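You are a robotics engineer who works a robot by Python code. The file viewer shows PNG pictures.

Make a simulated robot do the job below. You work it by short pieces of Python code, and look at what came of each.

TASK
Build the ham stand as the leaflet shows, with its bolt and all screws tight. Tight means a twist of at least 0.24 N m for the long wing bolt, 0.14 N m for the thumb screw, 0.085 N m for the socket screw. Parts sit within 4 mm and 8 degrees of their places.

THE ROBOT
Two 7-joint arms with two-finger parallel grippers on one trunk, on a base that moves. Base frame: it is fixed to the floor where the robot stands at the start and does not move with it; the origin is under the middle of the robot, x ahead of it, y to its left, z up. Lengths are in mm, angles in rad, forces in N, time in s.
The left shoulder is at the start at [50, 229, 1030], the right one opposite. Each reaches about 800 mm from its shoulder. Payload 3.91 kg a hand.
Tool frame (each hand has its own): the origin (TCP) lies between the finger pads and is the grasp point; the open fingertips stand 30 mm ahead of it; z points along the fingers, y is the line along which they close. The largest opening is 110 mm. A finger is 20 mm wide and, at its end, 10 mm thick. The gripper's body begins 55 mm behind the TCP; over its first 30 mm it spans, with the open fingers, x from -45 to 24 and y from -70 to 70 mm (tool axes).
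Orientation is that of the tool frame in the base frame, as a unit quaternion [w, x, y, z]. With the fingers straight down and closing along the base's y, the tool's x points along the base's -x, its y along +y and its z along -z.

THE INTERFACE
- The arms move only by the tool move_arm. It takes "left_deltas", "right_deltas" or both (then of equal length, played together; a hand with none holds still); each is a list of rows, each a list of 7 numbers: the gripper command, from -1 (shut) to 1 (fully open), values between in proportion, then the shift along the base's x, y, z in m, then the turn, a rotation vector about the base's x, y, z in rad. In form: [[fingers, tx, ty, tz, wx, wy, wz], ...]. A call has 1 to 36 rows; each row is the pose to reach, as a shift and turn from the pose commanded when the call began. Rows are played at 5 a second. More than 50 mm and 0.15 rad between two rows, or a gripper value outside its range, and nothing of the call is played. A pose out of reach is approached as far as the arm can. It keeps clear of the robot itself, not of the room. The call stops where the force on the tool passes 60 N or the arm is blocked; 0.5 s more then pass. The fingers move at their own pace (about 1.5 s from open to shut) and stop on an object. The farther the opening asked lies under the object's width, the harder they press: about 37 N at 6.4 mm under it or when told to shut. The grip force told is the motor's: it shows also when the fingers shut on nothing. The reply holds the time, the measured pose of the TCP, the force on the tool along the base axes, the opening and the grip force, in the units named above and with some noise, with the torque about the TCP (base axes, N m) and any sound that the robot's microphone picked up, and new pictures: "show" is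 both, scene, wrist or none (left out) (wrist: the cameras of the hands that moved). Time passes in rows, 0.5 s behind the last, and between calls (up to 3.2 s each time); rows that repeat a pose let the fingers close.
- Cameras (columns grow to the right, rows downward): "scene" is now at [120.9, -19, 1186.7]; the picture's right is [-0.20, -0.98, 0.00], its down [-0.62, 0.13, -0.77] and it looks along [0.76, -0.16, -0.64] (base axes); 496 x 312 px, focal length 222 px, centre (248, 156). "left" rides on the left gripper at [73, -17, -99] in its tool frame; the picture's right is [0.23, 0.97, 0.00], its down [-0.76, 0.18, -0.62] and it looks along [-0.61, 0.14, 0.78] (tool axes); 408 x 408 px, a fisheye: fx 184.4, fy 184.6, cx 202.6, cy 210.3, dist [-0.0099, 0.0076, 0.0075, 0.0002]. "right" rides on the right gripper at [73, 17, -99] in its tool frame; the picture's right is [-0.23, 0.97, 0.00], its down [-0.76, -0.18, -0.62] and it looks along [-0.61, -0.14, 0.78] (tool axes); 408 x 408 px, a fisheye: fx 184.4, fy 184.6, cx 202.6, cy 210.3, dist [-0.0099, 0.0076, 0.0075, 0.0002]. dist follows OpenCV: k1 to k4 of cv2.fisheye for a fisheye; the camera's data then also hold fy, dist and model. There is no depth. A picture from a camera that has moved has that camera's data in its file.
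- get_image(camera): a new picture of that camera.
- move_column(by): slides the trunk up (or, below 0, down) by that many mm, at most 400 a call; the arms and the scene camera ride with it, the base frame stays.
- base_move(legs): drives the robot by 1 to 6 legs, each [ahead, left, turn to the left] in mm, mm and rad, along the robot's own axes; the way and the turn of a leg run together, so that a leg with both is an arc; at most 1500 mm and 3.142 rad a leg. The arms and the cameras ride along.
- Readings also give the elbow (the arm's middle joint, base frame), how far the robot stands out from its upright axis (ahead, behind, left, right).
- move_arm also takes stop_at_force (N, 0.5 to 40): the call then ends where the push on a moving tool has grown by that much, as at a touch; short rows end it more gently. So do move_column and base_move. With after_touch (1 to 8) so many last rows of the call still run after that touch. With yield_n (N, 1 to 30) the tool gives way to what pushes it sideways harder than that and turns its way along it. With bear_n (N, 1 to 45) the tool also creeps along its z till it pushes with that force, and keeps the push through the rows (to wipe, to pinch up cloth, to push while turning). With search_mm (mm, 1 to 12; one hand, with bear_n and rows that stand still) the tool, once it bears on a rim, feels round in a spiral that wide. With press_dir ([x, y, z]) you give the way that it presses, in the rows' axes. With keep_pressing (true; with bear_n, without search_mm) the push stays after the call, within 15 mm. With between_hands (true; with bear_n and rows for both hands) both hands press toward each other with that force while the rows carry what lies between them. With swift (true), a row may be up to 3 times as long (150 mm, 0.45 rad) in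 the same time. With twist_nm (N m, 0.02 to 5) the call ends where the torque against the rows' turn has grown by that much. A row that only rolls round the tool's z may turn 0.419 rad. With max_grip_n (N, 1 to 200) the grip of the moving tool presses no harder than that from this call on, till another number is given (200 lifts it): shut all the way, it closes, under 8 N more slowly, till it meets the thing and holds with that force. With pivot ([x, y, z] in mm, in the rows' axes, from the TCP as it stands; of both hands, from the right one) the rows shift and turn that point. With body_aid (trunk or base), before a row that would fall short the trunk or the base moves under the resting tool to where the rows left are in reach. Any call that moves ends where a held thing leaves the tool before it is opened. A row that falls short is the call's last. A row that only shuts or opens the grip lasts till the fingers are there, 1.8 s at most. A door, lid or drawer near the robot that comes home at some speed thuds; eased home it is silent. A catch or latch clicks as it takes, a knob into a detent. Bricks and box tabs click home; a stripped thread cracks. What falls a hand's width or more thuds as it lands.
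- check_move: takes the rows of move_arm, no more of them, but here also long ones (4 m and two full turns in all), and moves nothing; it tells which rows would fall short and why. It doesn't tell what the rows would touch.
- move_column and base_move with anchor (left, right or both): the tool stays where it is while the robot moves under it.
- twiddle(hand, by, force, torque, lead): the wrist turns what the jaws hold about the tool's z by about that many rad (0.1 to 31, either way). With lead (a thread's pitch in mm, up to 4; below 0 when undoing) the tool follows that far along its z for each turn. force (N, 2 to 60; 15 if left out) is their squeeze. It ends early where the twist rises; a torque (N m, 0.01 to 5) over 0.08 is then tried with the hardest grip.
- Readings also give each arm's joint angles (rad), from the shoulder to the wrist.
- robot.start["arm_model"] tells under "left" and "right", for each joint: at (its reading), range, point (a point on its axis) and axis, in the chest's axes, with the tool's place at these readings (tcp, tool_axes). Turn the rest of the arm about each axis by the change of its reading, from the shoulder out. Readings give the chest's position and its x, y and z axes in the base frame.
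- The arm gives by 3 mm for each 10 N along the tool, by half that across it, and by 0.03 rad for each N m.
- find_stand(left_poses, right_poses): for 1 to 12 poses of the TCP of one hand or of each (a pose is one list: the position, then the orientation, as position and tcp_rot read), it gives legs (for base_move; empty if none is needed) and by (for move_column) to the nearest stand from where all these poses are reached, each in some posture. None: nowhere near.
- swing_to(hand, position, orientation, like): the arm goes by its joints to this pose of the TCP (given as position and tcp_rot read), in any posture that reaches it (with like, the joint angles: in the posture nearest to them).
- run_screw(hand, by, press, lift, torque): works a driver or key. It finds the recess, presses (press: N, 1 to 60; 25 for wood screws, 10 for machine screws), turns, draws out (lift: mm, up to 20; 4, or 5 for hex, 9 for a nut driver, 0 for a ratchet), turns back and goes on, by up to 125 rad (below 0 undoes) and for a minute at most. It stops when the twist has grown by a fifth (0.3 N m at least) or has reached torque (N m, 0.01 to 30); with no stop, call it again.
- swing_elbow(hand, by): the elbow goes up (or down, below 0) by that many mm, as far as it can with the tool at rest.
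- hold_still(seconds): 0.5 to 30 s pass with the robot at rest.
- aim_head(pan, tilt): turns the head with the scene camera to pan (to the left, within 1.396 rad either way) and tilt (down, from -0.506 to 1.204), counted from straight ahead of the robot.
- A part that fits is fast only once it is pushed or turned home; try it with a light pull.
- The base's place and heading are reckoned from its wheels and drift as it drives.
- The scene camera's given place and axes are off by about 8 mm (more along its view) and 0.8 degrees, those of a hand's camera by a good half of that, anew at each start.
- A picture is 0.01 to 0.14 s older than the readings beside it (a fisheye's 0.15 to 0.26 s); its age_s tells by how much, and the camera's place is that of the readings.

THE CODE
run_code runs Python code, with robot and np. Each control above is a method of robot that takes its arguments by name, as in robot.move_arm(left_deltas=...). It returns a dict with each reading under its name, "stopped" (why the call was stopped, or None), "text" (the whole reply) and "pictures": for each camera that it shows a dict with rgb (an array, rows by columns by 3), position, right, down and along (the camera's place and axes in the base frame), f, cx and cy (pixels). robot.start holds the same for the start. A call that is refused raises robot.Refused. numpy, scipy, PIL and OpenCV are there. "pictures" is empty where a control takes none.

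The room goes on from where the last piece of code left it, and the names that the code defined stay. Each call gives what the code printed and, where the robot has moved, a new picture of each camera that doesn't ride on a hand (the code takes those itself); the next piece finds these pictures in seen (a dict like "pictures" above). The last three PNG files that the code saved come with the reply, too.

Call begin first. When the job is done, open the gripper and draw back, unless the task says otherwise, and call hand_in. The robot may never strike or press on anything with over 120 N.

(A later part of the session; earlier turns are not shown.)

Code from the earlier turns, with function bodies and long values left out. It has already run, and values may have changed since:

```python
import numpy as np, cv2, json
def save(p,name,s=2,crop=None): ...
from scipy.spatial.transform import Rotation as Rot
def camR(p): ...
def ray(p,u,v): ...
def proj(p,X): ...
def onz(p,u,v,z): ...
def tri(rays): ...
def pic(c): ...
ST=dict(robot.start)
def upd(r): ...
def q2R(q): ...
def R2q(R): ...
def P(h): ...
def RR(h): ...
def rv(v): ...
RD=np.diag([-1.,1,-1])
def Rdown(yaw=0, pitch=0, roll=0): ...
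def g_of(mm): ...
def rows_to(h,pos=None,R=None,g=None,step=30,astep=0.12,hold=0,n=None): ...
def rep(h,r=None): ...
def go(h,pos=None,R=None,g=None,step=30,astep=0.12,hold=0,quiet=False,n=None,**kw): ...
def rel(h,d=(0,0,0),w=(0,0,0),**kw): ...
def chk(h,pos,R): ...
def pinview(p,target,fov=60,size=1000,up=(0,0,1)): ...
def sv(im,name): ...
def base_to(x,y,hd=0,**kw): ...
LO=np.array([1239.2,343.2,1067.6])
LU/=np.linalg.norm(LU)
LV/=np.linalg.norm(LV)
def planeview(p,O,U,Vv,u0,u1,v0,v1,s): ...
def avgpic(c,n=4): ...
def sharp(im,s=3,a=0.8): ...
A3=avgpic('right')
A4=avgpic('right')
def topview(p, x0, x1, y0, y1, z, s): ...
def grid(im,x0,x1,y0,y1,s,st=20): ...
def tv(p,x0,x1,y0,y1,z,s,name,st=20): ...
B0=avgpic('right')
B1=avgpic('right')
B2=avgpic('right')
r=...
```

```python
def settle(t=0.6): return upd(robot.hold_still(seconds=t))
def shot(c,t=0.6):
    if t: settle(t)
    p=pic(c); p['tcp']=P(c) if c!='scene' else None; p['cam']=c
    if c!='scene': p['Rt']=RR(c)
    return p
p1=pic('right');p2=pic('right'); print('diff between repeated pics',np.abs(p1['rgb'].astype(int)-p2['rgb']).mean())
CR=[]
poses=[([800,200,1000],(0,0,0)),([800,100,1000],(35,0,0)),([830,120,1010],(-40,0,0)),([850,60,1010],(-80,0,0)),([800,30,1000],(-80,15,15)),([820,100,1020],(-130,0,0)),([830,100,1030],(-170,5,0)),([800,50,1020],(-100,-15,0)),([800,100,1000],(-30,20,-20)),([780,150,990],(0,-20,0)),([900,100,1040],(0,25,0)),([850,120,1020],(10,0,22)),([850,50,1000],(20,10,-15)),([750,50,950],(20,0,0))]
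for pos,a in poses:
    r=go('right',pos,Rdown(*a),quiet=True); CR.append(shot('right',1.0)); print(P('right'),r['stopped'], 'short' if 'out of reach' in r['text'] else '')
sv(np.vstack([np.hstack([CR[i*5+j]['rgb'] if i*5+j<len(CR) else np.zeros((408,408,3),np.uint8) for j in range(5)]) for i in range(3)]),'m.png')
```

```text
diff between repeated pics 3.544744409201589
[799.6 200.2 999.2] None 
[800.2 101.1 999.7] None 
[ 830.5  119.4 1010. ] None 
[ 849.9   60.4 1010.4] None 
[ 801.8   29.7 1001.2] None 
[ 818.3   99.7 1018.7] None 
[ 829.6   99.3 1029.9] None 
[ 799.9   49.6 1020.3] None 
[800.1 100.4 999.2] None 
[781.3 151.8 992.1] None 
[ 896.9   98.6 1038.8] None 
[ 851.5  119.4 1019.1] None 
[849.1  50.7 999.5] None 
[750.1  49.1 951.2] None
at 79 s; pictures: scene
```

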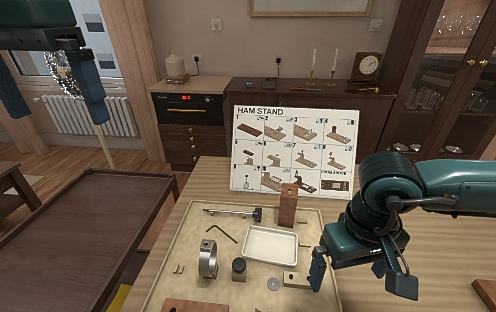

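View /workdir/runs/start0/m.png

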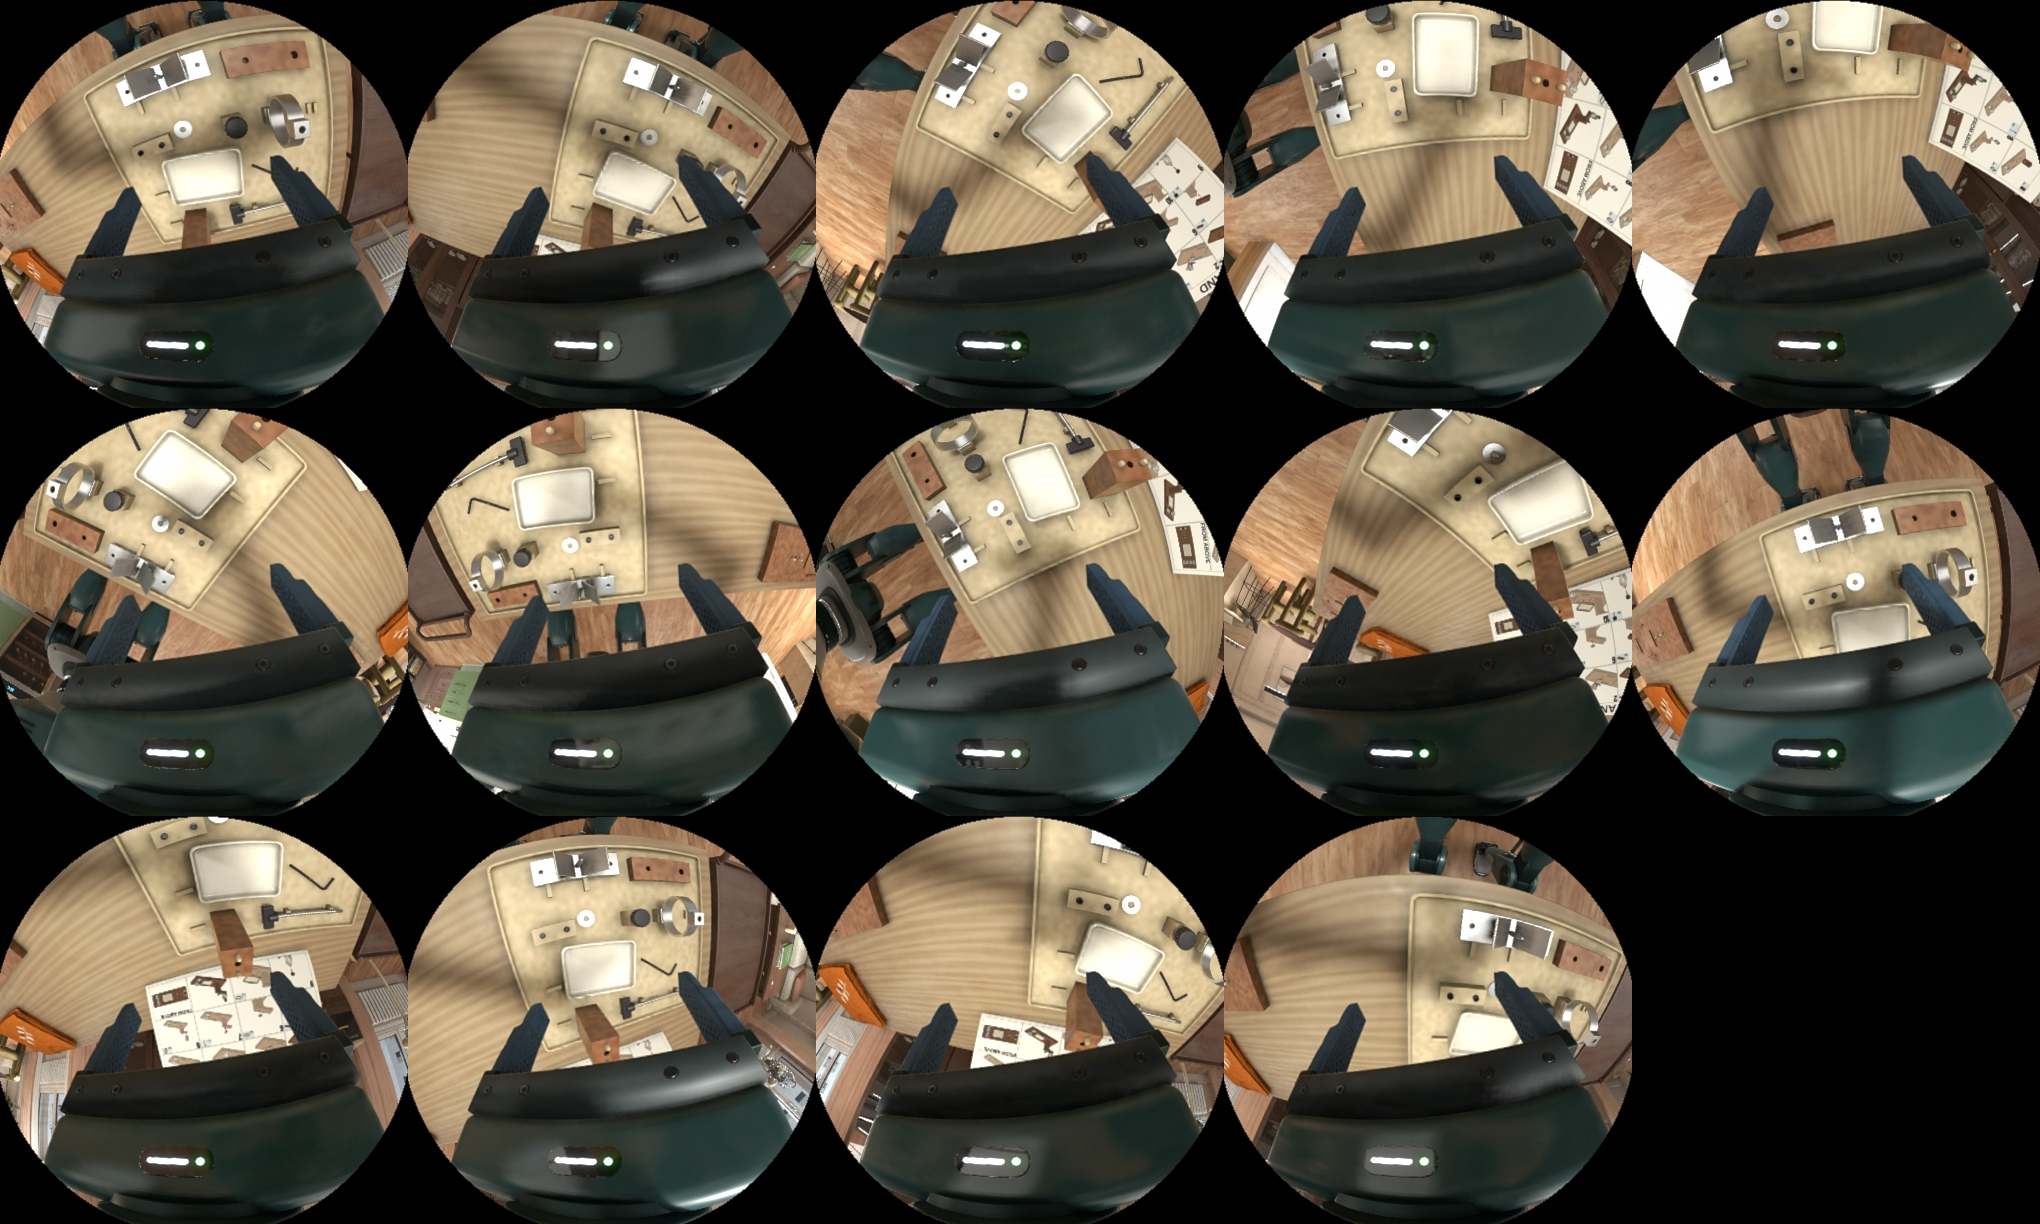

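```python
r=go('right',[700,-150,1120],RD)
CL=[]
poses=[([780,250,1020],(0,0,0)),([800,250,1000],(-30,0,0)),([830,200,1010],(40,0,0)),([850,250,1010],(80,0,0)),([800,250,1020],(80,10,-15)),([820,220,1020],(130,0,0)),([830,200,1030],(170,5,0)),([800,260,1020],(100,-15,0)),([820,200,1010],(30,15,20)),([780,200,990],(0,-20,0)),([880,220,1040],(0,20,0)),([850,250,1020],(-10,0,-22)),([850,250,1010],(-20,10,15)),([800,200,970],(0,0,0))]
for pos,a in poses:
    r=go('left',pos,Rdown(*a),quiet=True); CL.append(shot('left',1.0)); print(P('left'),r['stopped'], 'short' if 'out of reach' in r['text'] else '')
m=np.vstack([np.hstack([CL[i*5+j]['rgb'] if i*5+j<len(CL) else np.zeros((408,408,3),np.uint8) for j in range(5)]) for i in range(3)])
sv(cv2.resize(m,None,fx=.75,fy=.75,interpolation=cv2.INTER_AREA),'m.png')
import pickle; pickle.dump((CR,CL),open('cal.pkl','wb'))
```

```text
right p [ 700.8 -148.6 1117.4] z [0.002, 0.004, -1.0] y [-0.002, 1.0, 0.004] F [1.1, 0.6, -0.4] T [-0.04, -0.04, 0.03] open 110.0 gf 0.0 t 81.1 
   | right joints allow a turn about the tool's z of: [5.236, -0.698]
[ 780.1  249.4 1020.3] None 
[ 800.   252.5 1000.7] None 
[ 829.3  198.3 1009.2] None 
[ 849.7  248.8 1010.3] None 
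[ 798.2  251.4 1019. ] None 
[ 822.9  219.8 1020.7] None 
[ 829.4  198.2 1030.1] None 
[ 798.9  262.4 1020.3] None 
[ 820.4  198.1 1011. ] None 
[779.8 200.4 989.4] None 
[ 881.6  219.5 1040.2] None 
[ 850.   251.6 1020.3] None 
[ 849.3  249.2 1009.3] None 
[797.8 200.8 968.7] None
at 122 s; pictures: scene, m.png
```

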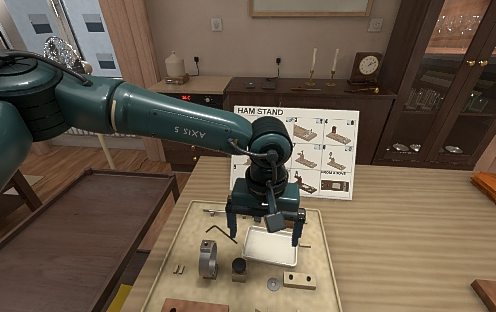

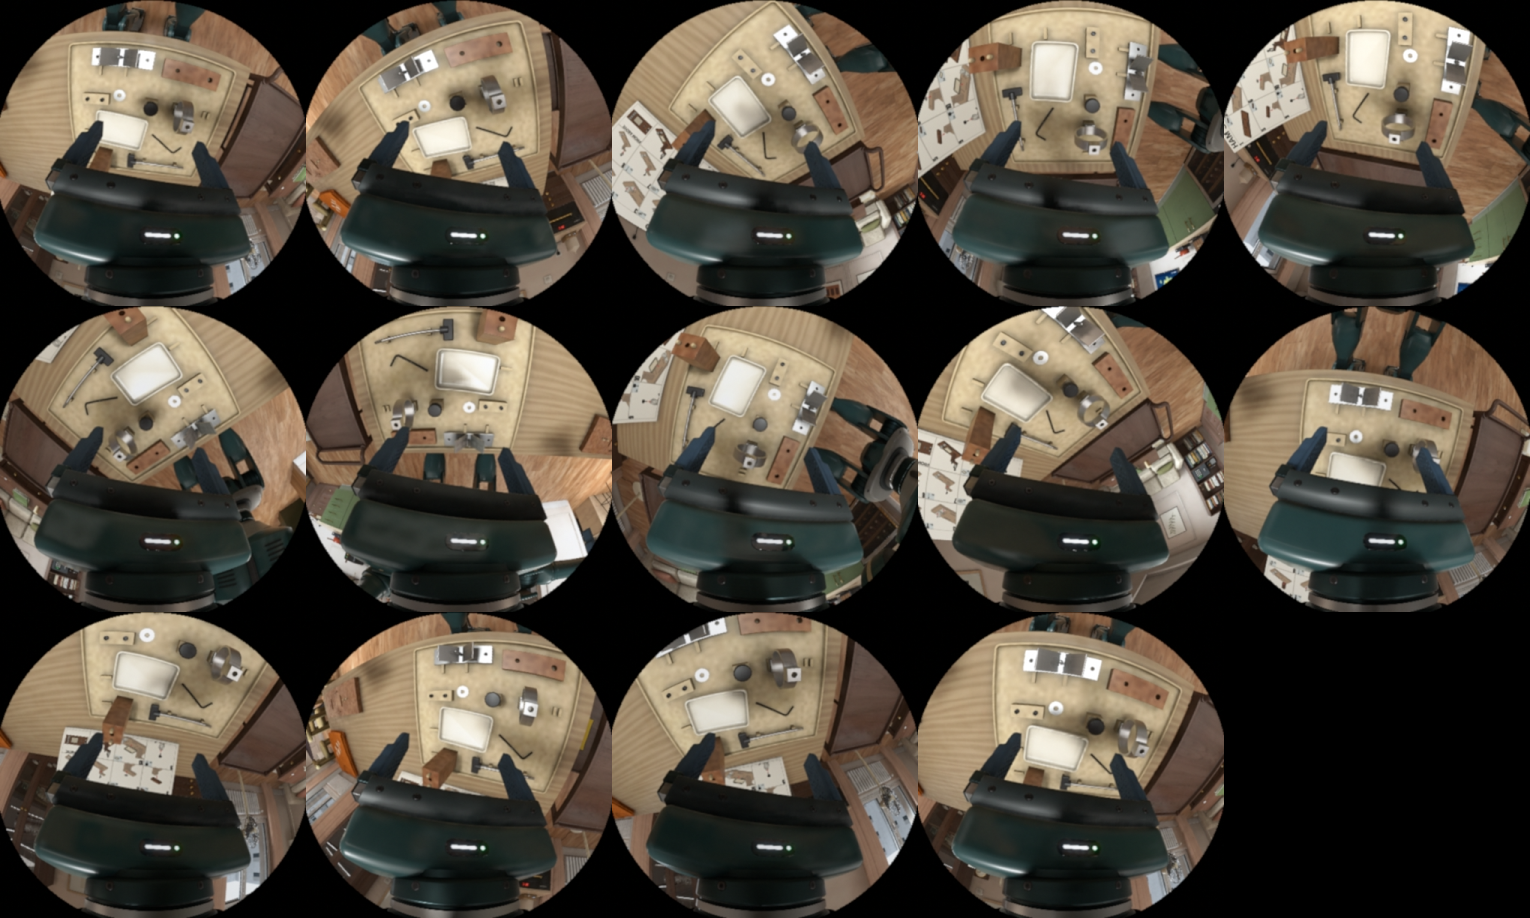

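```python
from scipy.optimize import least_squares
def gripmask(C):
    a=np.stack([p['rgb'].astype(float).mean(2) for p in C]); mx=np.percentile(a,80,axis=0)
    m=(mx>95).astype(np.uint8); m[270:]=0
    m=cv2.morphologyEx(m,cv2.MORPH_OPEN,np.ones((5,5),np.uint8))
    return cv2.erode(m,np.ones((7,7),np.uint8))
MK={'right':gripmask(CR),'left':gripmask(CL)}
ALL=CR+CL
sift=cv2.SIFT_create(contrastThreshold=0.015)
x0,x1,y0,y1,s=620,1080,-50,470,1.5
feats=[]
for p in ALL:
    im=topview(p,x0,x1,y0,y1,815,s)
    pm=dict(p); pm['rgb']=MK[p['cam']]*255
    mk=(topview(pm,x0,x1,y0,y1,815,s)>200).astype(np.uint8)
    g=cv2.GaussianBlur(cv2.cvtColor(im,cv2.COLOR_RGB2GRAY),(0,0),1.0)
    kp=sift.detect(g,mk)
    seenk=set();k2=[]
    for k in kp:
        key=(round(k.pt[0],1),round(k.pt[1],1))
        if key in seenk: continue
        seenk.add(key); k.angle=0; k2.append(k)
    kp,de=sift.compute(g,k2)
    XY=np.array([[x1-(k.pt[1]-0.25)/s,y1-(k.pt[0]-0.25)/s,815] for k in kp]); uv=proj(p,XY)
    feats.append((uv,de,XY,np.array([k.size/s for k in kp])))
print([len(f[0]) for f in feats])
par={}
def find(a):
    while par.setdefault(a,a)!=a: a=par[a]
    return a
bf=cv2.BFMatcher()
for i in range(len(ALL)):
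    for j in range(i+1,len(ALL)):
        for m,n in bf.knnMatch(feats[i][1],feats[j][1],k=2):
            if m.distance<0.6*n.distance and m.distance<170 and np.linalg.norm(feats[i][2][m.queryIdx]-feats[j][2][m.trainIdx])<25:
                par[find((i,m.queryIdx))]=find((j,m.trainIdx))
tr={}
for a in list(par): tr.setdefault(find(a),[]).append(a)
tracks=[t for t in tr.values() if len(t)>=4 and len(set(a[0] for a in t))==len(t) and np.mean([feats[i][3][k] for i,k in t])<14]
print(len(tracks),sum(len(t) for t in tracks))
def corr(p,c):
    q=dict(p); R=camR(p); q['position']=np.array(p['position'])+R@c[:3]; R=R@rv(c[3:6]); q['right'],q['down'],q['along']=R[:,0],R[:,1],R[:,2]; return q
X0=np.array([tri([ray(ALL[i],*feats[i][0][k]) for i,k in t])[0] for t in tracks])
obs=[[(ti,feats[i][0][k]) for ti,t in enumerate(tracks) for ii,k in t if ii==i] for i in range(len(ALL))]
OI=[np.array([o[0] for o in ob],int) for ob in obs]; OU=[np.array([o[1] for o in ob]).reshape(-1,2) for ob in obs]
def res(v):
    X=v[12:].reshape(-1,3); out=[]
    for i,p in enumerate(ALL):
        c=v[:6] if p['cam']=='right' else v[6:12]
        out.append((proj(corr(p,c),X[OI[i]])-OU[i]).ravel())
    return np.concatenate(out)
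v0=np.concatenate([np.zeros(12),X0.ravel()])
print('before',np.median(np.abs(res(v0))))
sol=least_squares(res,v0,loss='soft_l1',f_scale=0.3,x_scale=np.concatenate([[1,1,1,.003,.003,.003]*2,np.ones(X0.size)]),max_nfev=40)
print('after',np.median(np.abs(sol.fun)),sol.x[:3],np.degrees(sol.x[3:6]),sol.x[6:9],np.degrees(sol.x[9:12]))
k=0
for i in range(len(ALL)):
    e=sol.fun[k:k+2*len(OI[i])].reshape(-1,2); k+=2*len(OI[i]); print(i,len(e),np.median(e,0),np.median(np.abs(e)))
```

```text
[531, 486, 541, 369, 255, 496, 556, 510, 278, 426, 304, 564, 372, 323, 367, 377, 378, 325, 343, 344, 379, 349, 383, 229, 285, 379, 345, 343]
212 1416
before 1.2168872133105637
after 0.23823988797886386 [2.85 2.32 3.58] [-0.07 -0.29  0.5 ] [  1.54   2.06 -11.95] [-0.23  0.34 -0.16]
0 53 [ 0.11 -0.07] 0.15888189158170007
1 60 [-0.17  0.53] 0.3777556880302697
2 67 [-0.14  0.3 ] 0.27454380830221226
3 43 [ 0.01 -0.13] 0.18349317822630695
4 35 [-0.08  0.02] 0.18901340547083123
5 49 [-0.15  0.06] 0.22509414957587381
6 42 [ 0.02 -0.03] 0.18788544226814707
7 74 [ 0.25 -0.13] 0.24183571570920037
8 18 [ 0.27 -0.15] 0.28476387272525017
9 54 [-0.2   0.06] 0.20624624932355573
10 43 [-0.33 -0.25] 0.27459367565018056
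11 71 [ 0.39 -0.28] 0.36435901478088795
12 29 [-0.37 -0.01] 0.2155518733341637
13 15 [ 0.02 -0.05] 0.13430568542793253
14 52 [ 0.64 -0.07] 0.417896652177447
15 33 [-0.28  0.03] 0.2179037811415725
16 87 [ 0.06 -0.25] 0.2159327065709391
17 50 [-0.41 -0.17] 0.29581965712982594
18 64 [0.06 0.35] 0.2812985350431916
19 53 [0.33 0.17] 0.29330685602907636
20 44 [-0.08  0.05] 0.1595268689436793
21 64 [-0.15 -0.02] 0.1798042405085738
22 73 [-0.2  -0.03] 0.19241083989147967
23 47 [-0.11  0.03] 0.18894158335402267
24 53 [ 0.14 -0.21] 0.26382745768858484
25 45 [-0.07  0.06] 0.24887728467206927
26 46 [0.09 0.43] 0.3171429781346973
27 52 [ 0.17 -0.03] 0.2039993039934842
at 122 s; pictures: none, as the robot has not moved
```

```python
from scipy.sparse import lil_matrix
nV=len(ALL)
def res2(v,usef=True):
    X=v[14+6*nV:].reshape(-1,3); out=[]
    for i,p in enumerate(ALL):
        c=v[:6] if p['cam']=='right' else v[6:12]
        q=corr(corr(p,c),v[14+6*i:20+6*i]); fs=1+(v[12] if p['cam']=='right' else v[13])*usef; q['f']=p['f']*fs; q['fy']=p['fy']*fs
        out.append((proj(q,X[OI[i]])-OU[i]).ravel())
    out.append((v[14:14+6*nV].reshape(-1,6)/np.array([.5,.5,.5,.001,.001,.001])*0.15).ravel())
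    return np.concatenate(out)
v1=np.concatenate([sol.x[:12],[0,0],np.zeros(6*nV),sol.x[12:]])
for usef in (False,True):
    s2=least_squares(res2,v1,args=(usef,),loss='soft_l1',f_scale=0.3,x_scale=np.concatenate([[1,1,1,.003,.003,.003]*2,[.003,.003],[1,1,1,.003,.003,.003]*nV,np.ones(X0.size)]),max_nfev=25)
    print('after',np.median(np.abs(s2.fun)),s2.x[:3],np.degrees(s2.x[3:6]),s2.x[6:9],np.degrees(s2.x[9:12]),s2.x[12:14]*100)
    if not usef: sA=s2
dv=sA.x[14:14+6*nV].reshape(-1,6); print(dv[:,:3].std(0),np.degrees(dv[:,3:].std(0)))
CAL={'right':sA.x[:6].copy(),'left':sA.x[6:12].copy()}
# nominal mounts
MNT={}
for c,C in (('right',CR),('left',CL)):
    Rm=Rot.from_matrix([p['Rt'].T@camR(p) for p in C]).mean().as_matrix(); tm=np.mean([p['Rt'].T@(p['position']-p['tcp']) for p in C],0); MNT[c]=(Rm,tm); print(c,tm,np.std([p['Rt'].T@(p['position']-p['tcp']) for p in C],0))
def toolcam(c,p):
    q=dict(p); Rm,tm=MNT[c]; q['position']=tm; q['right'],q['down'],q['along']=Rm.T; return corr(q,CAL[c])
def draw(im,p,pts,s,col=(255,0,0),off=(0,0),closed=True):
    uv=(proj(p,np.array(pts,float))-np.array(off)+0.5)*s-0.5
    cv2.polylines(im,[np.round(uv*16).astype(np.int32)],closed,col,1,cv2.LINE_AA,4)
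out=[]
for c,C in (('right',CR),('left',CL)):
    im=cv2.resize(C[0]['rgb'][130:270,70:340],None,fx=5,fy=5,interpolation=cv2.INTER_CUBIC); q=toolcam(c,C[0])
    for sg in(1,-1):
        draw(im,q,[[10,sg*55,30],[10,sg*65,30],[-10,sg*65,30],[-10,sg*55,30]],5,off=(70,130))
        draw(im,q,[[10,sg*55,30],[10,sg*55,0],[-10,sg*55,0],[-10,sg*55,30]],5,(0,255,0),off=(70,130))
    out.append(im)
sv(np.vstack(out),'m.png')
```

```text
after 0.1489613891653233 [2.64 1.72 3.72] [-0.14 -0.17  0.37] [  1.55   1.85 -11.49] [-0.2   0.4  -0.25] [-3443.02 -3771.4 ]
after 0.14994209351266363 [2.61 1.83 3.01] [-0.13 -0.17  0.37] [  1.54   1.76 -10.29] [-0.22  0.4  -0.25] [ 0.19 -0.32]
[0.58 0.57 0.57] [0.05 0.06 0.06]
right [ 73.68  16.93 -98.34] [0.67 0.64 0.7 ]
left [ 73.05 -17.07 -98.83] [0.69 0.75 0.8 ]
at 122 s; pictures: m.png
```

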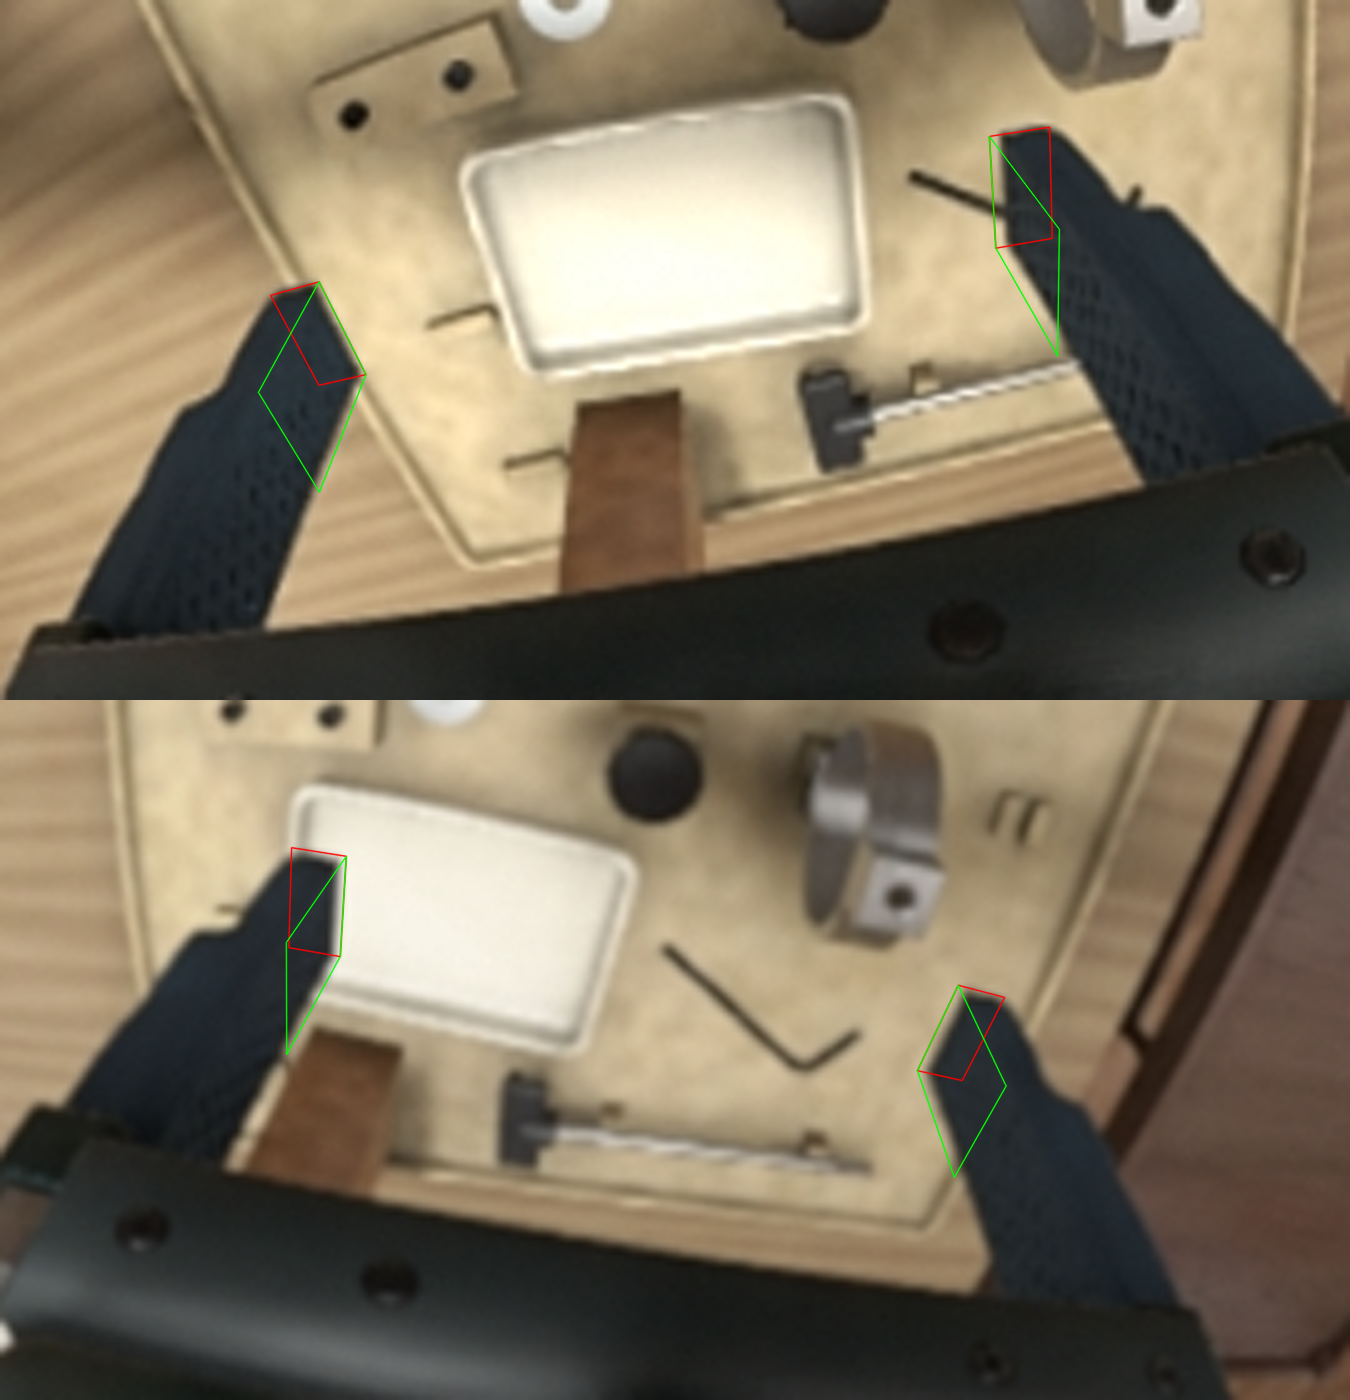

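```python
D=[];W=[]
for i,p in enumerate(ALL):
    Rm,tm=MNT[p['cam']]
    d=p['tcp']+p['Rt']@tm-p['position']; w=camR(p)@dv[i,:3]
    D.append(d);W.append(w)
D=np.array(D);W=np.array(W)
print(D.std(0),W.std(0),[np.corrcoef(D[:,k],W[:,k])[0,1] for k in range(3)])
print(np.hstack([D,W]))
print([np.degrees(Rot.from_matrix((p['Rt']@MNT[p['cam']][0])@camR(p).T).magnitude()).round(2) for p in ALL])
```

```text
[0.76 0.54 0.77] [0.48 0.56 0.67] [np.float64(0.23773768152307054), np.float64(0.44777991358662006), np.float64(0.7560052941411131)]
[[ 0.21 -0.26 -0.02  0.07  0.26  0.18]
 [ 0.45 -1.12  1.03  1.17 -0.53  1.06]
 [-0.65 -0.67 -0.54  0.25 -0.35 -0.4 ]
 [ 0.14  0.1   0.7  -0.12 -0.04  0.34]
 [ 1.04  0.47 -0.01 -0.   -0.01  0.97]
 [ 0.22 -0.1   0.43  0.28  0.15  0.15]
 [-0.22  0.04 -1.09  0.36  0.35  0.27]
 [ 0.07 -0.51 -0.22  0.35 -0.11 -0.61]
 [-0.46 -0.43 -0.49 -0.16  0.63  0.24]
 [ 0.99  0.46  0.52 -0.2  -1.09 -0.44]
 [-1.31  0.12 -1.15  0.51  0.19 -1.75]
 [-0.56  0.95  0.77 -0.6   0.52  0.33]
 [ 0.41 -0.49 -1.03  0.78 -0.44 -0.7 ]
 [ 1.48  0.27  0.89 -0.01  0.47  0.18]
 [-0.82  0.52 -0.52 -0.35  1.62 -0.29]
 [ 0.9  -0.17 -0.08 -0.65 -0.88  0.  ]
 [-0.2  -0.06 -0.4  -0.24 -0.09  0.07]
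 [ 1.92 -1.31 -0.97  0.76  0.3  -0.54]
 [-1.07  0.7  -0.31 -0.48  0.74 -0.17]
 [-0.11 -0.45  0.81 -0.63 -0.13  0.58]
 [ 0.37 -0.6  -1.31 -0.52 -0.33 -1.14]
 [-0.02 -0.66 -0.12  0.41  0.03 -0.03]
 [ 0.41 -0.76  0.85 -0.49 -0.61  0.37]
 [-0.25  0.11 -0.08 -0.36 -0.03 -0.44]
 [ 0.48 -0.75 -0.27 -0.4  -0.83 -0.61]
 [ 1.42  0.02  1.58  0.74  0.15  1.55]
 [ 0.57 -0.47  1.25 -0.07 -0.25  0.69]
 [-0.52  0.42 -0.42  0.04  0.63 -0.16]]
[np.float64(0.14), np.float64(0.07), np.float64(0.13), np.float64(0.1), np.float64(0.15), np.float64(0.1), np.float64(0.11), np.float64(0.18), np.float64(0.11), np.float64(0.06), np.float64(0.14), np.float64(0.25), np.float64(0.16), np.float64(0.14), np.float64(0.21), np.float64(0.18), np.float64(0.07), np.float64(0.15), np.float64(0.08), np.float64(0.15), np.float64(0.09), np.float64(0.25), np.float64(0.04), np.float64(0.1), np.float64(0.08), np.float64(0.15), np.float64(0.02), np.float64(0.14)]
at 122 s; pictures: none, as the robot has not moved
```

```python
def fixpic(p):
    c=p['cam']; Rm,tm=MNT[c]
    q=dict(p); q['position']=0.5*(np.array(p['position'])+p['tcp']+p['Rt']@tm)
    Rc=Rot.from_matrix([camR(p),p['Rt']@Rm]).mean().as_matrix(); q['right'],q['down'],q['along']=Rc.T
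    q['Rt']=Rc@Rm.T; q['tcp']=q['position']-q['Rt']@tm
    return corr(q,CAL[c])
def shot(c,t=0.8,n=4):
    if t: settle(t)
    p=avgpic(c,n); p['cam']=c
    if c=='scene': return p
    p['tcp']=P(c); p['Rt']=RR(c); p['open']=ST[c+'_opening']
    return fixpic(p)
BA=[corr(corr(p,CAL[p['cam']]),dv[i]) for i,p in enumerate(ALL)]
def visible(p,X):
    uv=proj(p,np.array(X,float)); u,v=int(round(uv[0])),int(round(uv[1]))
    return 0<=u<408 and 0<=v<408 and MK[p['cam']][v,u]>0
def sweep(ps,x,y,hx,hy,zs,s=2):
    ps=[p for p in ps if all(visible(p,[x+a*hx,y+b*hy,np.mean(zs)]) for a in(-1,1) for b in(-1,1))]
    sc=[]
    for z in zs:
        a=np.array([topview(p,x-hx,x+hx,y-hy,y+hy,z,s).astype(float).mean(2).ravel() for p in ps]); a-=a.mean(1,keepdims=True); a/=np.linalg.norm(a,axis=1,keepdims=True)+1e-9
        sc.append(np.linalg.norm(a.mean(0)))
    return float(zs[int(np.argmax(sc))]),round(max(sc),3),len(ps)
for n,(x,y,hx,hy,z0) in dict(washer=(789,170,18,18,803),key=(900,305,20,25,803),armhole=(694,289,10,10,825),armhole2=(690,360,10,10,825),screw1=(800,130,8,8,825),screw2=(802,92,8,8,825),cradlehole=(689,218,8,8,808),thumb=(794,250,18,18,855),ringtop=(792,322,10,10,915),posttop=(980,145,7,7,925),bolt=(973,310,8,30,815),traybg=(850,380,20,20,803),rim=(1020,200,10,30,810),drip=(835,180,8,30,815)).items():
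    try: print(n,sweep(BA,x,y,hx,hy,np.arange(z0-22,z0+22,0.5)))
    except Exception as e: print(n,e)
```

```text
washer (787.5, np.float64(0.916), 25)
key (785.0, np.float64(0.967), 17)
armhole (803.0, np.float64(0.987), 19)
armhole2 (803.0, np.float64(0.973), 18)
screw1 (805.5, np.float64(0.978), 26)
screw2 (805.0, np.float64(0.972), 26)
cradlehole (796.5, np.float64(0.837), 22)
thumb (833.0, np.float64(0.874), 20)
ringtop (898.0, np.float64(0.953), 16)
posttop (912.0, np.float64(0.857), 8)
bolt (797.0, np.float64(0.934), 13)
traybg (787.5, np.float64(0.429), 12)
rim (794.0, np.float64(0.917), 14)
drip (802.0, np.float64(0.863), 26)
at 122 s; pictures: none, as the robot has not moved
```

```python
for n,(x,y,hx,hy,z0) in dict(washer=(789,170,18,18,790),key=(900,305,20,25,790),armhole=(690,289,14,14,803),armhole2=(686,370,14,14,803),thumb=(794,250,22,22,835),posttop=(990,145,7,7,912),trayfloor=(760,280,15,25,785),trayfloor2=(950,380,10,25,785)).items():
    try: print(n,sweep(BA,x,y,hx,hy,np.arange(z0-15,z0+15,0.5)))
    except Exception as e: print(n,e)
def fuse(ps,x0,x1,y0,y1,z,s,maxang=50):
    ims=[];ws=[]
    for p in ps:
        d=np.array([(x0+x1)/2,(y0+y1)/2,z])-p['position']
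        if np.degrees(np.arccos(-d[2]/np.linalg.norm(d)))>maxang: continue
        pm=dict(p); pm['rgb']=MK[p['cam']]*255
        ws.append((topview(pm,x0,x1,y0,y1,z,s)>200)[...,None]*1.0); ims.append(topview(p,x0,x1,y0,y1,z,s).astype(float))
    return np.clip(sum(i*w for i,w in zip(ims,ws))/(sum(ws)+1e-6),0,255).astype(np.uint8)
def fv(ps,x0,x1,y0,y1,z,s,name=None,st=10,**k):
    im=grid(sharp(fuse(ps,x0,x1,y0,y1,z,s,**k),s*0.9,0.8),x0,x1,y0,y1,s,st)
    if name: sv(im,name)
    return im
fv(BA[:14],640,1040,20,440,785,3,'f1.png',20)
fv(BA[:14],640,840,60,420,803,4,'f2.png',20)
```

```text
washer (787.5, np.float64(0.916), 25)
key (785.0, np.float64(0.967), 17)
armhole (803.0, np.float64(0.983), 19)
armhole2 (802.0, np.float64(0.98), 17)
thumb (827.5, np.float64(0.887), 20)
posttop (907.0, np.float64(0.854), 9)
trayfloor (785.5, np.float64(0.805), 22)
trayfloor2 (783.0, np.float64(0.906), 13)
at 122 s; pictures: f1.png, f2.png
```

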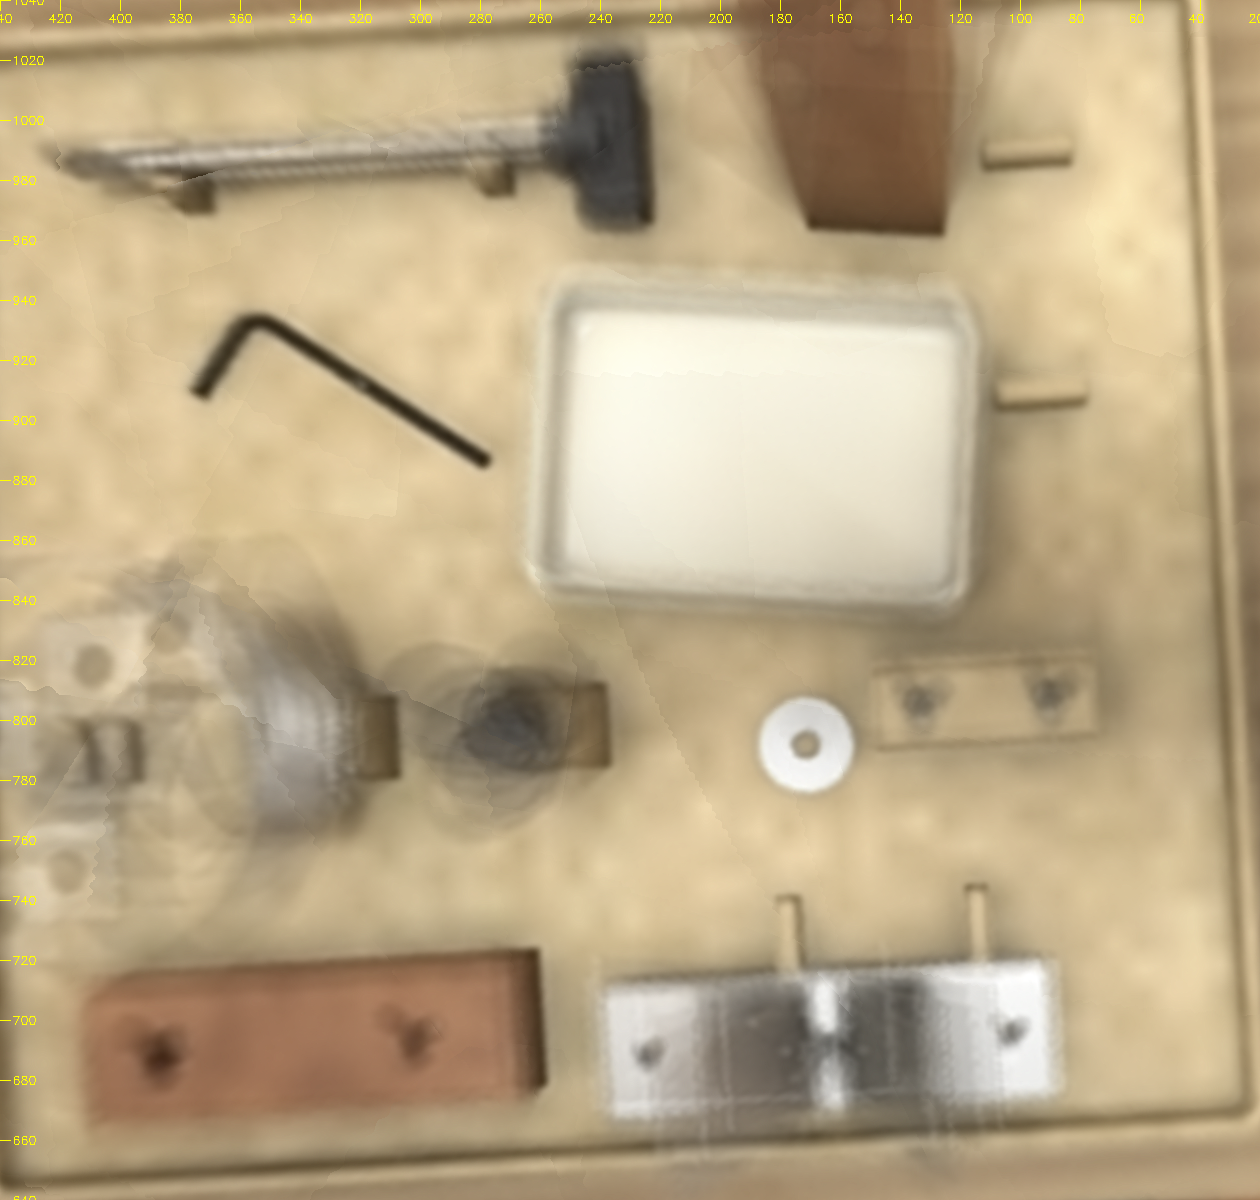

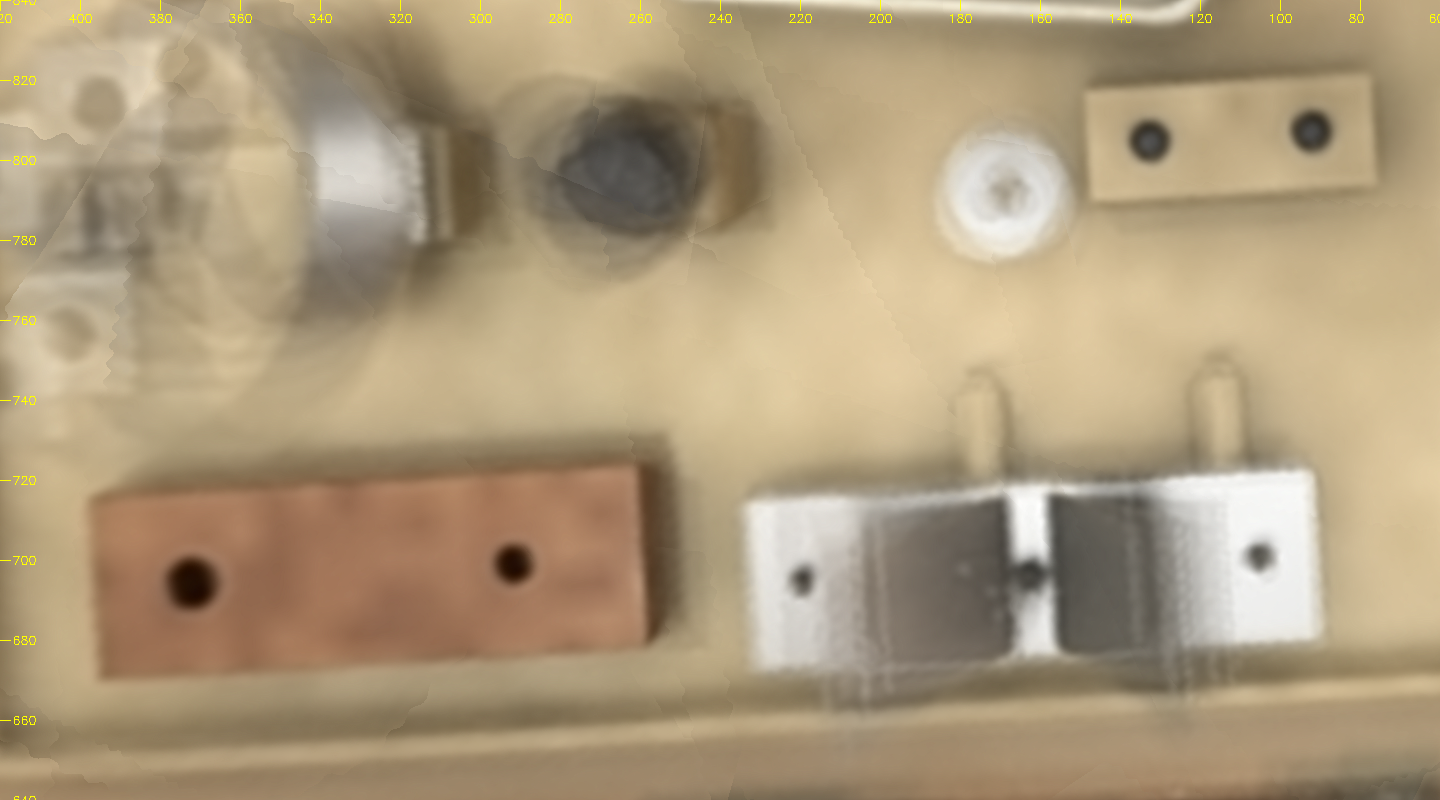

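```python
r=go('left',[720,450,1120],RD)
r=go('right',[720,30,980],Rdown(50,25))
settle()
r=go('right',[720,85,880],Rdown(70,40))
C1=shot('right'); sv(pinview(C1,[740,150,800],80,1100),'v1.png')
r=go('right',[720,85,930],Rdown(50,25))
r=go('right',[740,160,900],Rdown(0,25))
C2=shot('right'); sv(pinview(C2,[720,160,800],90,1100),'v2.png')
```

```text
left p [ 720.1  449.3 1121.2] z [0.002, -0.002, -1.0] y [0.004, 1.0, -0.002] F [0.7, -0.1, -0.1] T [0.01, -0.01, -0.03] open 110.1 gf 0.0 t 124.5 
   | left joints allow a turn about the tool's z of: [0.873, -5.236]
right p [720.6  28.7 981.8] z [0.271, 0.324, -0.906] y [-0.764, 0.646, 0.002] F [0.0, -0.5, -0.6] T [0.04, -0.03, -0.02] open 110.0 gf 0.0 t 127.4 
   | right joints allow a turn about the tool's z of: [5.585, -0.349]
right p [720.6  85.2 883. ] z [0.224, 0.601, -0.767] y [-0.938, 0.346, -0.003] F [0.0, 0.1, 0.2] T [-0.03, -0.03, 0.0] open 110.0 gf 0.1 t 129.3 
   | right joints allow a turn about the tool's z of: [6.283, -1.047]
right p [719.6  84.5 929.7] z [0.27, 0.327, -0.906] y [-0.768, 0.64, 0.002] F [0.1, 0.0, 0.0] T [-0.01, 0.04, 0.0] open 110.0 gf 0.1 t 131.3 
   | right joints allow a turn about the tool's z of: [5.934, -1.222]
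right p [740.2 159.9 899.1] z [0.42, -0.001, -0.908] y [0.004, 1.0, 0.001] F [-0.5, 0.8, 0.6] T [-0.03, 0.01, -0.01] open 110.0 gf 0.0 t 133.2 
   | right joints allow a turn about the tool's z of: [4.712, -2.269]
at 134 s; pictures: scene, v1.png, v2.png
```

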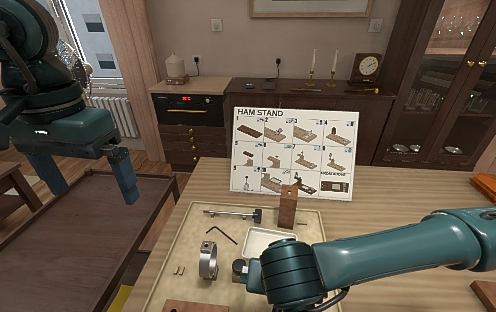

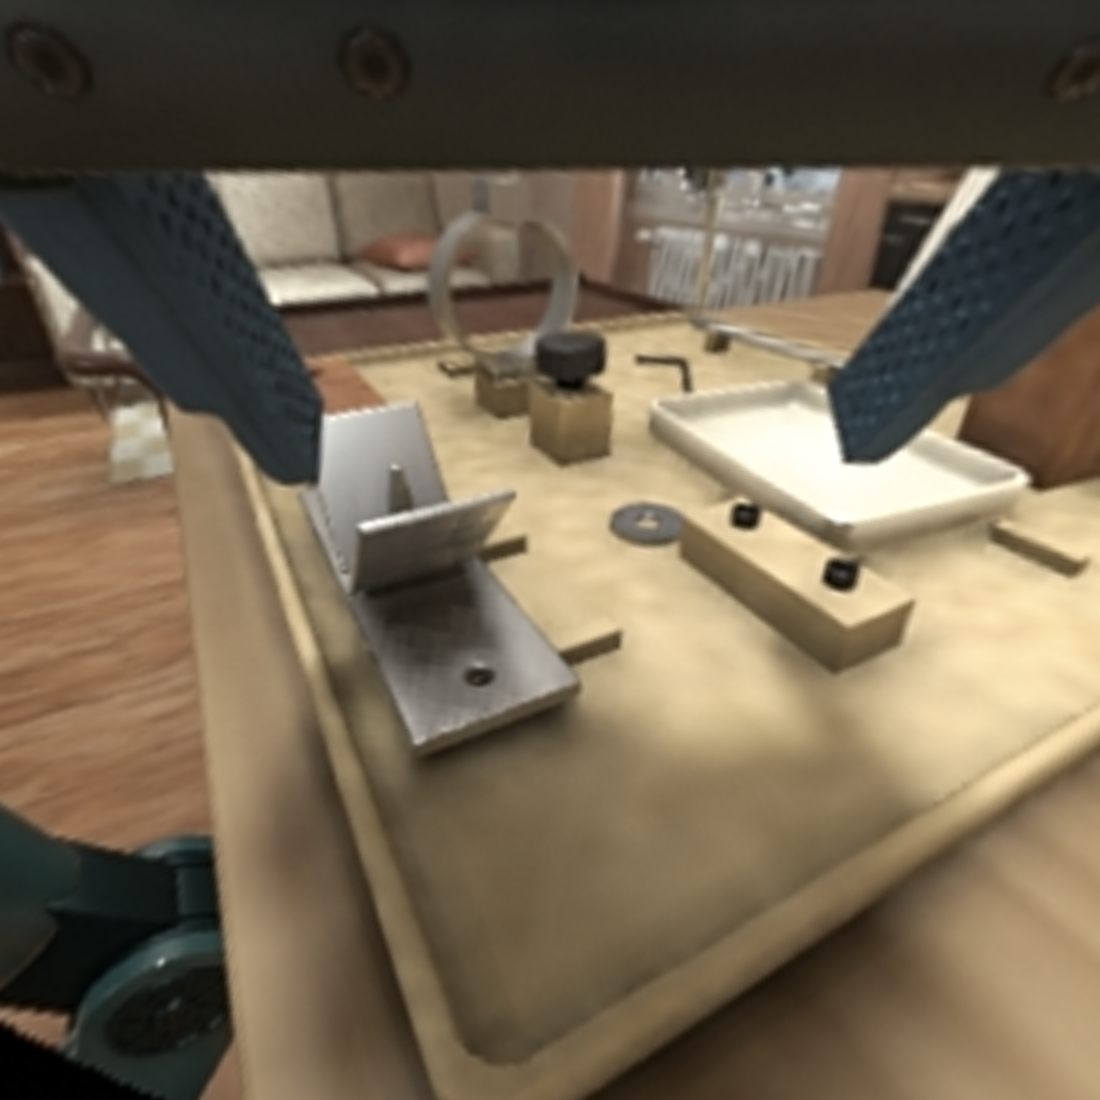

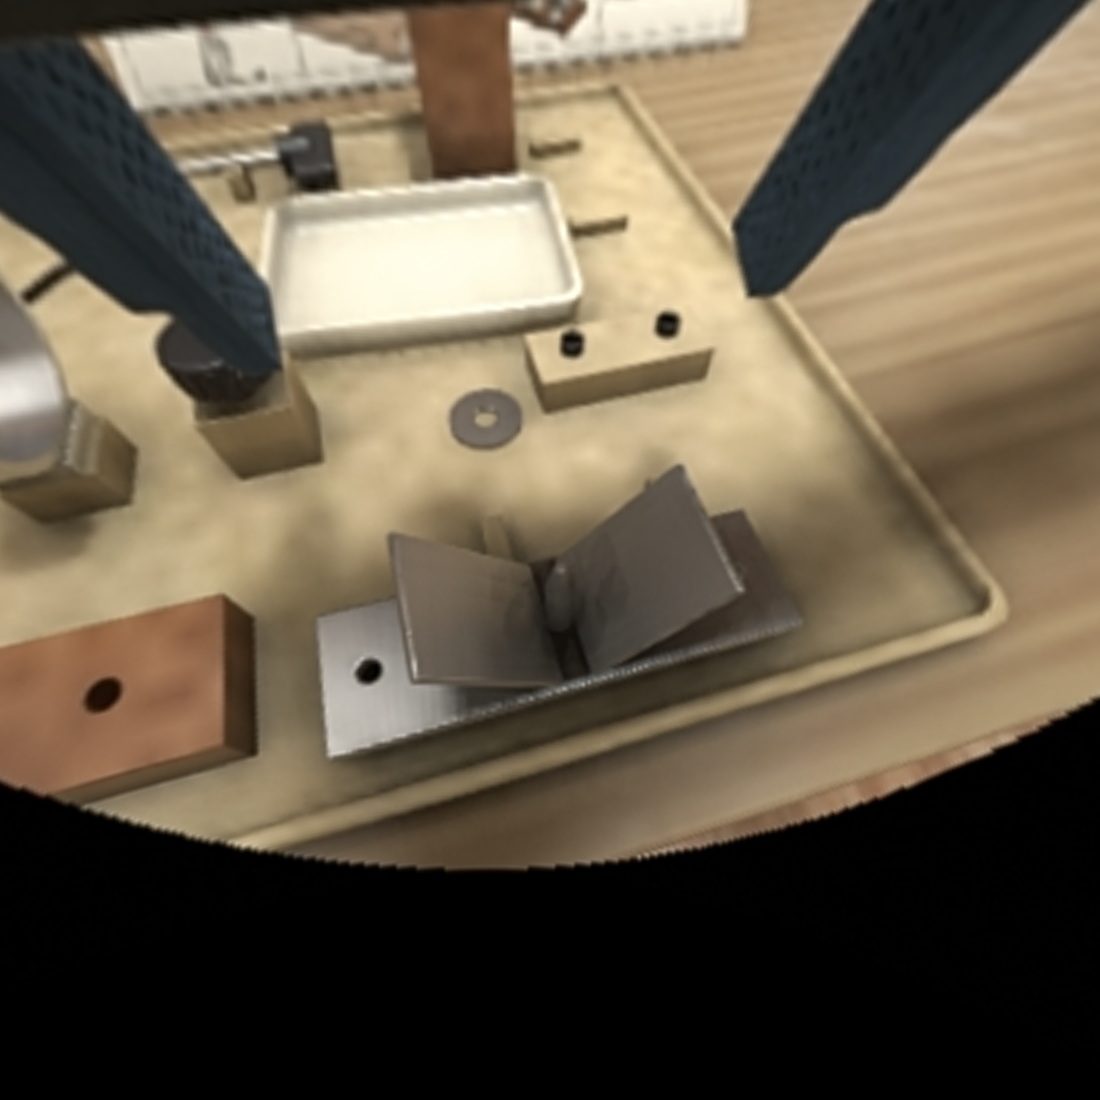

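```python
V1=pinview(C1,[740,150,800],80,1100); V2=pinview(C2,[720,160,800],90,1100)
for n,a,b in [('wingR front',(358,522),(745,590)),('wingR back',(514,492),(682,466)),('wingL back',(416,403),(391,535)),('plate RF',(418,745),(802,620)),('plate RB',(581,683),(745,511)),('screwR top',(843,565),(668,319)),('screwL top',(746,509),(572,339)),('washer',(648,522),(486,417)),('block RF top',(836,638),(713,347)),('block RF bot',(836,668),(706,378))]:
    print(n,tri([ray(V1,*a),ray(V2,*b)]))
r=go('right',[740,100,1000],Rdown(0,0))
r=go('right',[700,-50,1050],Rdown(0,0))
r=go('left',[680,380,1100],RD)
base_to(385,-400)
r=upd(robot.aim_head(pan=-0.15,tilt=0.9)); save(r['pictures']['scene'],'s.png',3)
```

```text
wingR front (array([678.4 , 122.14, 839.01]), [0.2, 0.2])
wingR back (array([717.63, 123.87, 837.54]), [0.1, 0.1])
wingL back (array([713.18, 202.72, 837.28]), [0.1, 0.1])
plate RF (array([679.52,  89.25, 798.06]), [0.5, 0.5])
plate RB (array([721.23,  91.22, 798.38]), [0.1, 0.1])
screwR top (array([806.87,  92.47, 809.61]), [0.0, 0.0])
screwL top (array([804.33, 132.38, 809.35]), [0.0, 0.0])
washer (array([791.7 , 170.45, 788.2 ]), [0.0, 0.0])
block RF top (array([792.89,  76.54, 801.39]), [2.4, 2.4])
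block RF bot (array([793.42,  75.89, 788.3 ]), [0.5, 0.5])
right p [741.7 101.9 999.1] z [-0.002, -0.0, -1.0] y [-0.002, 1.0, 0.0] F [-0.4, -0.2, 0.5] T [-0.02, -0.02, 0.04] open 110.0 gf 0.1 t 135.3 
   | right joints allow a turn about the tool's z of: [4.538, -1.396]
right p [ 699.4  -51.8 1051.4] z [0.002, 0.004, -1.0] y [-0.002, 1.0, 0.004] F [0.3, -0.2, 0.0] T [-0.01, 0.02, -0.01] open 110.0 gf 0.1 t 137.0 
   | right joints allow a turn about the tool's z of: [4.887, -1.047]
left p [ 681.8  381.  1102.3] z [-0.002, -0.0, -1.0] y [-0.006, 1.0, 0.0] F [0.0, 0.6, 0.5] T [0.01, -0.01, 0.02] open 110.1 gf 0.0 t 138.6 
   | left joints allow a turn about the tool's z of: [1.047, -5.061]
base [378.8, -406.1, -0.015] None
at 145 s; pictures: scene, s.png
```

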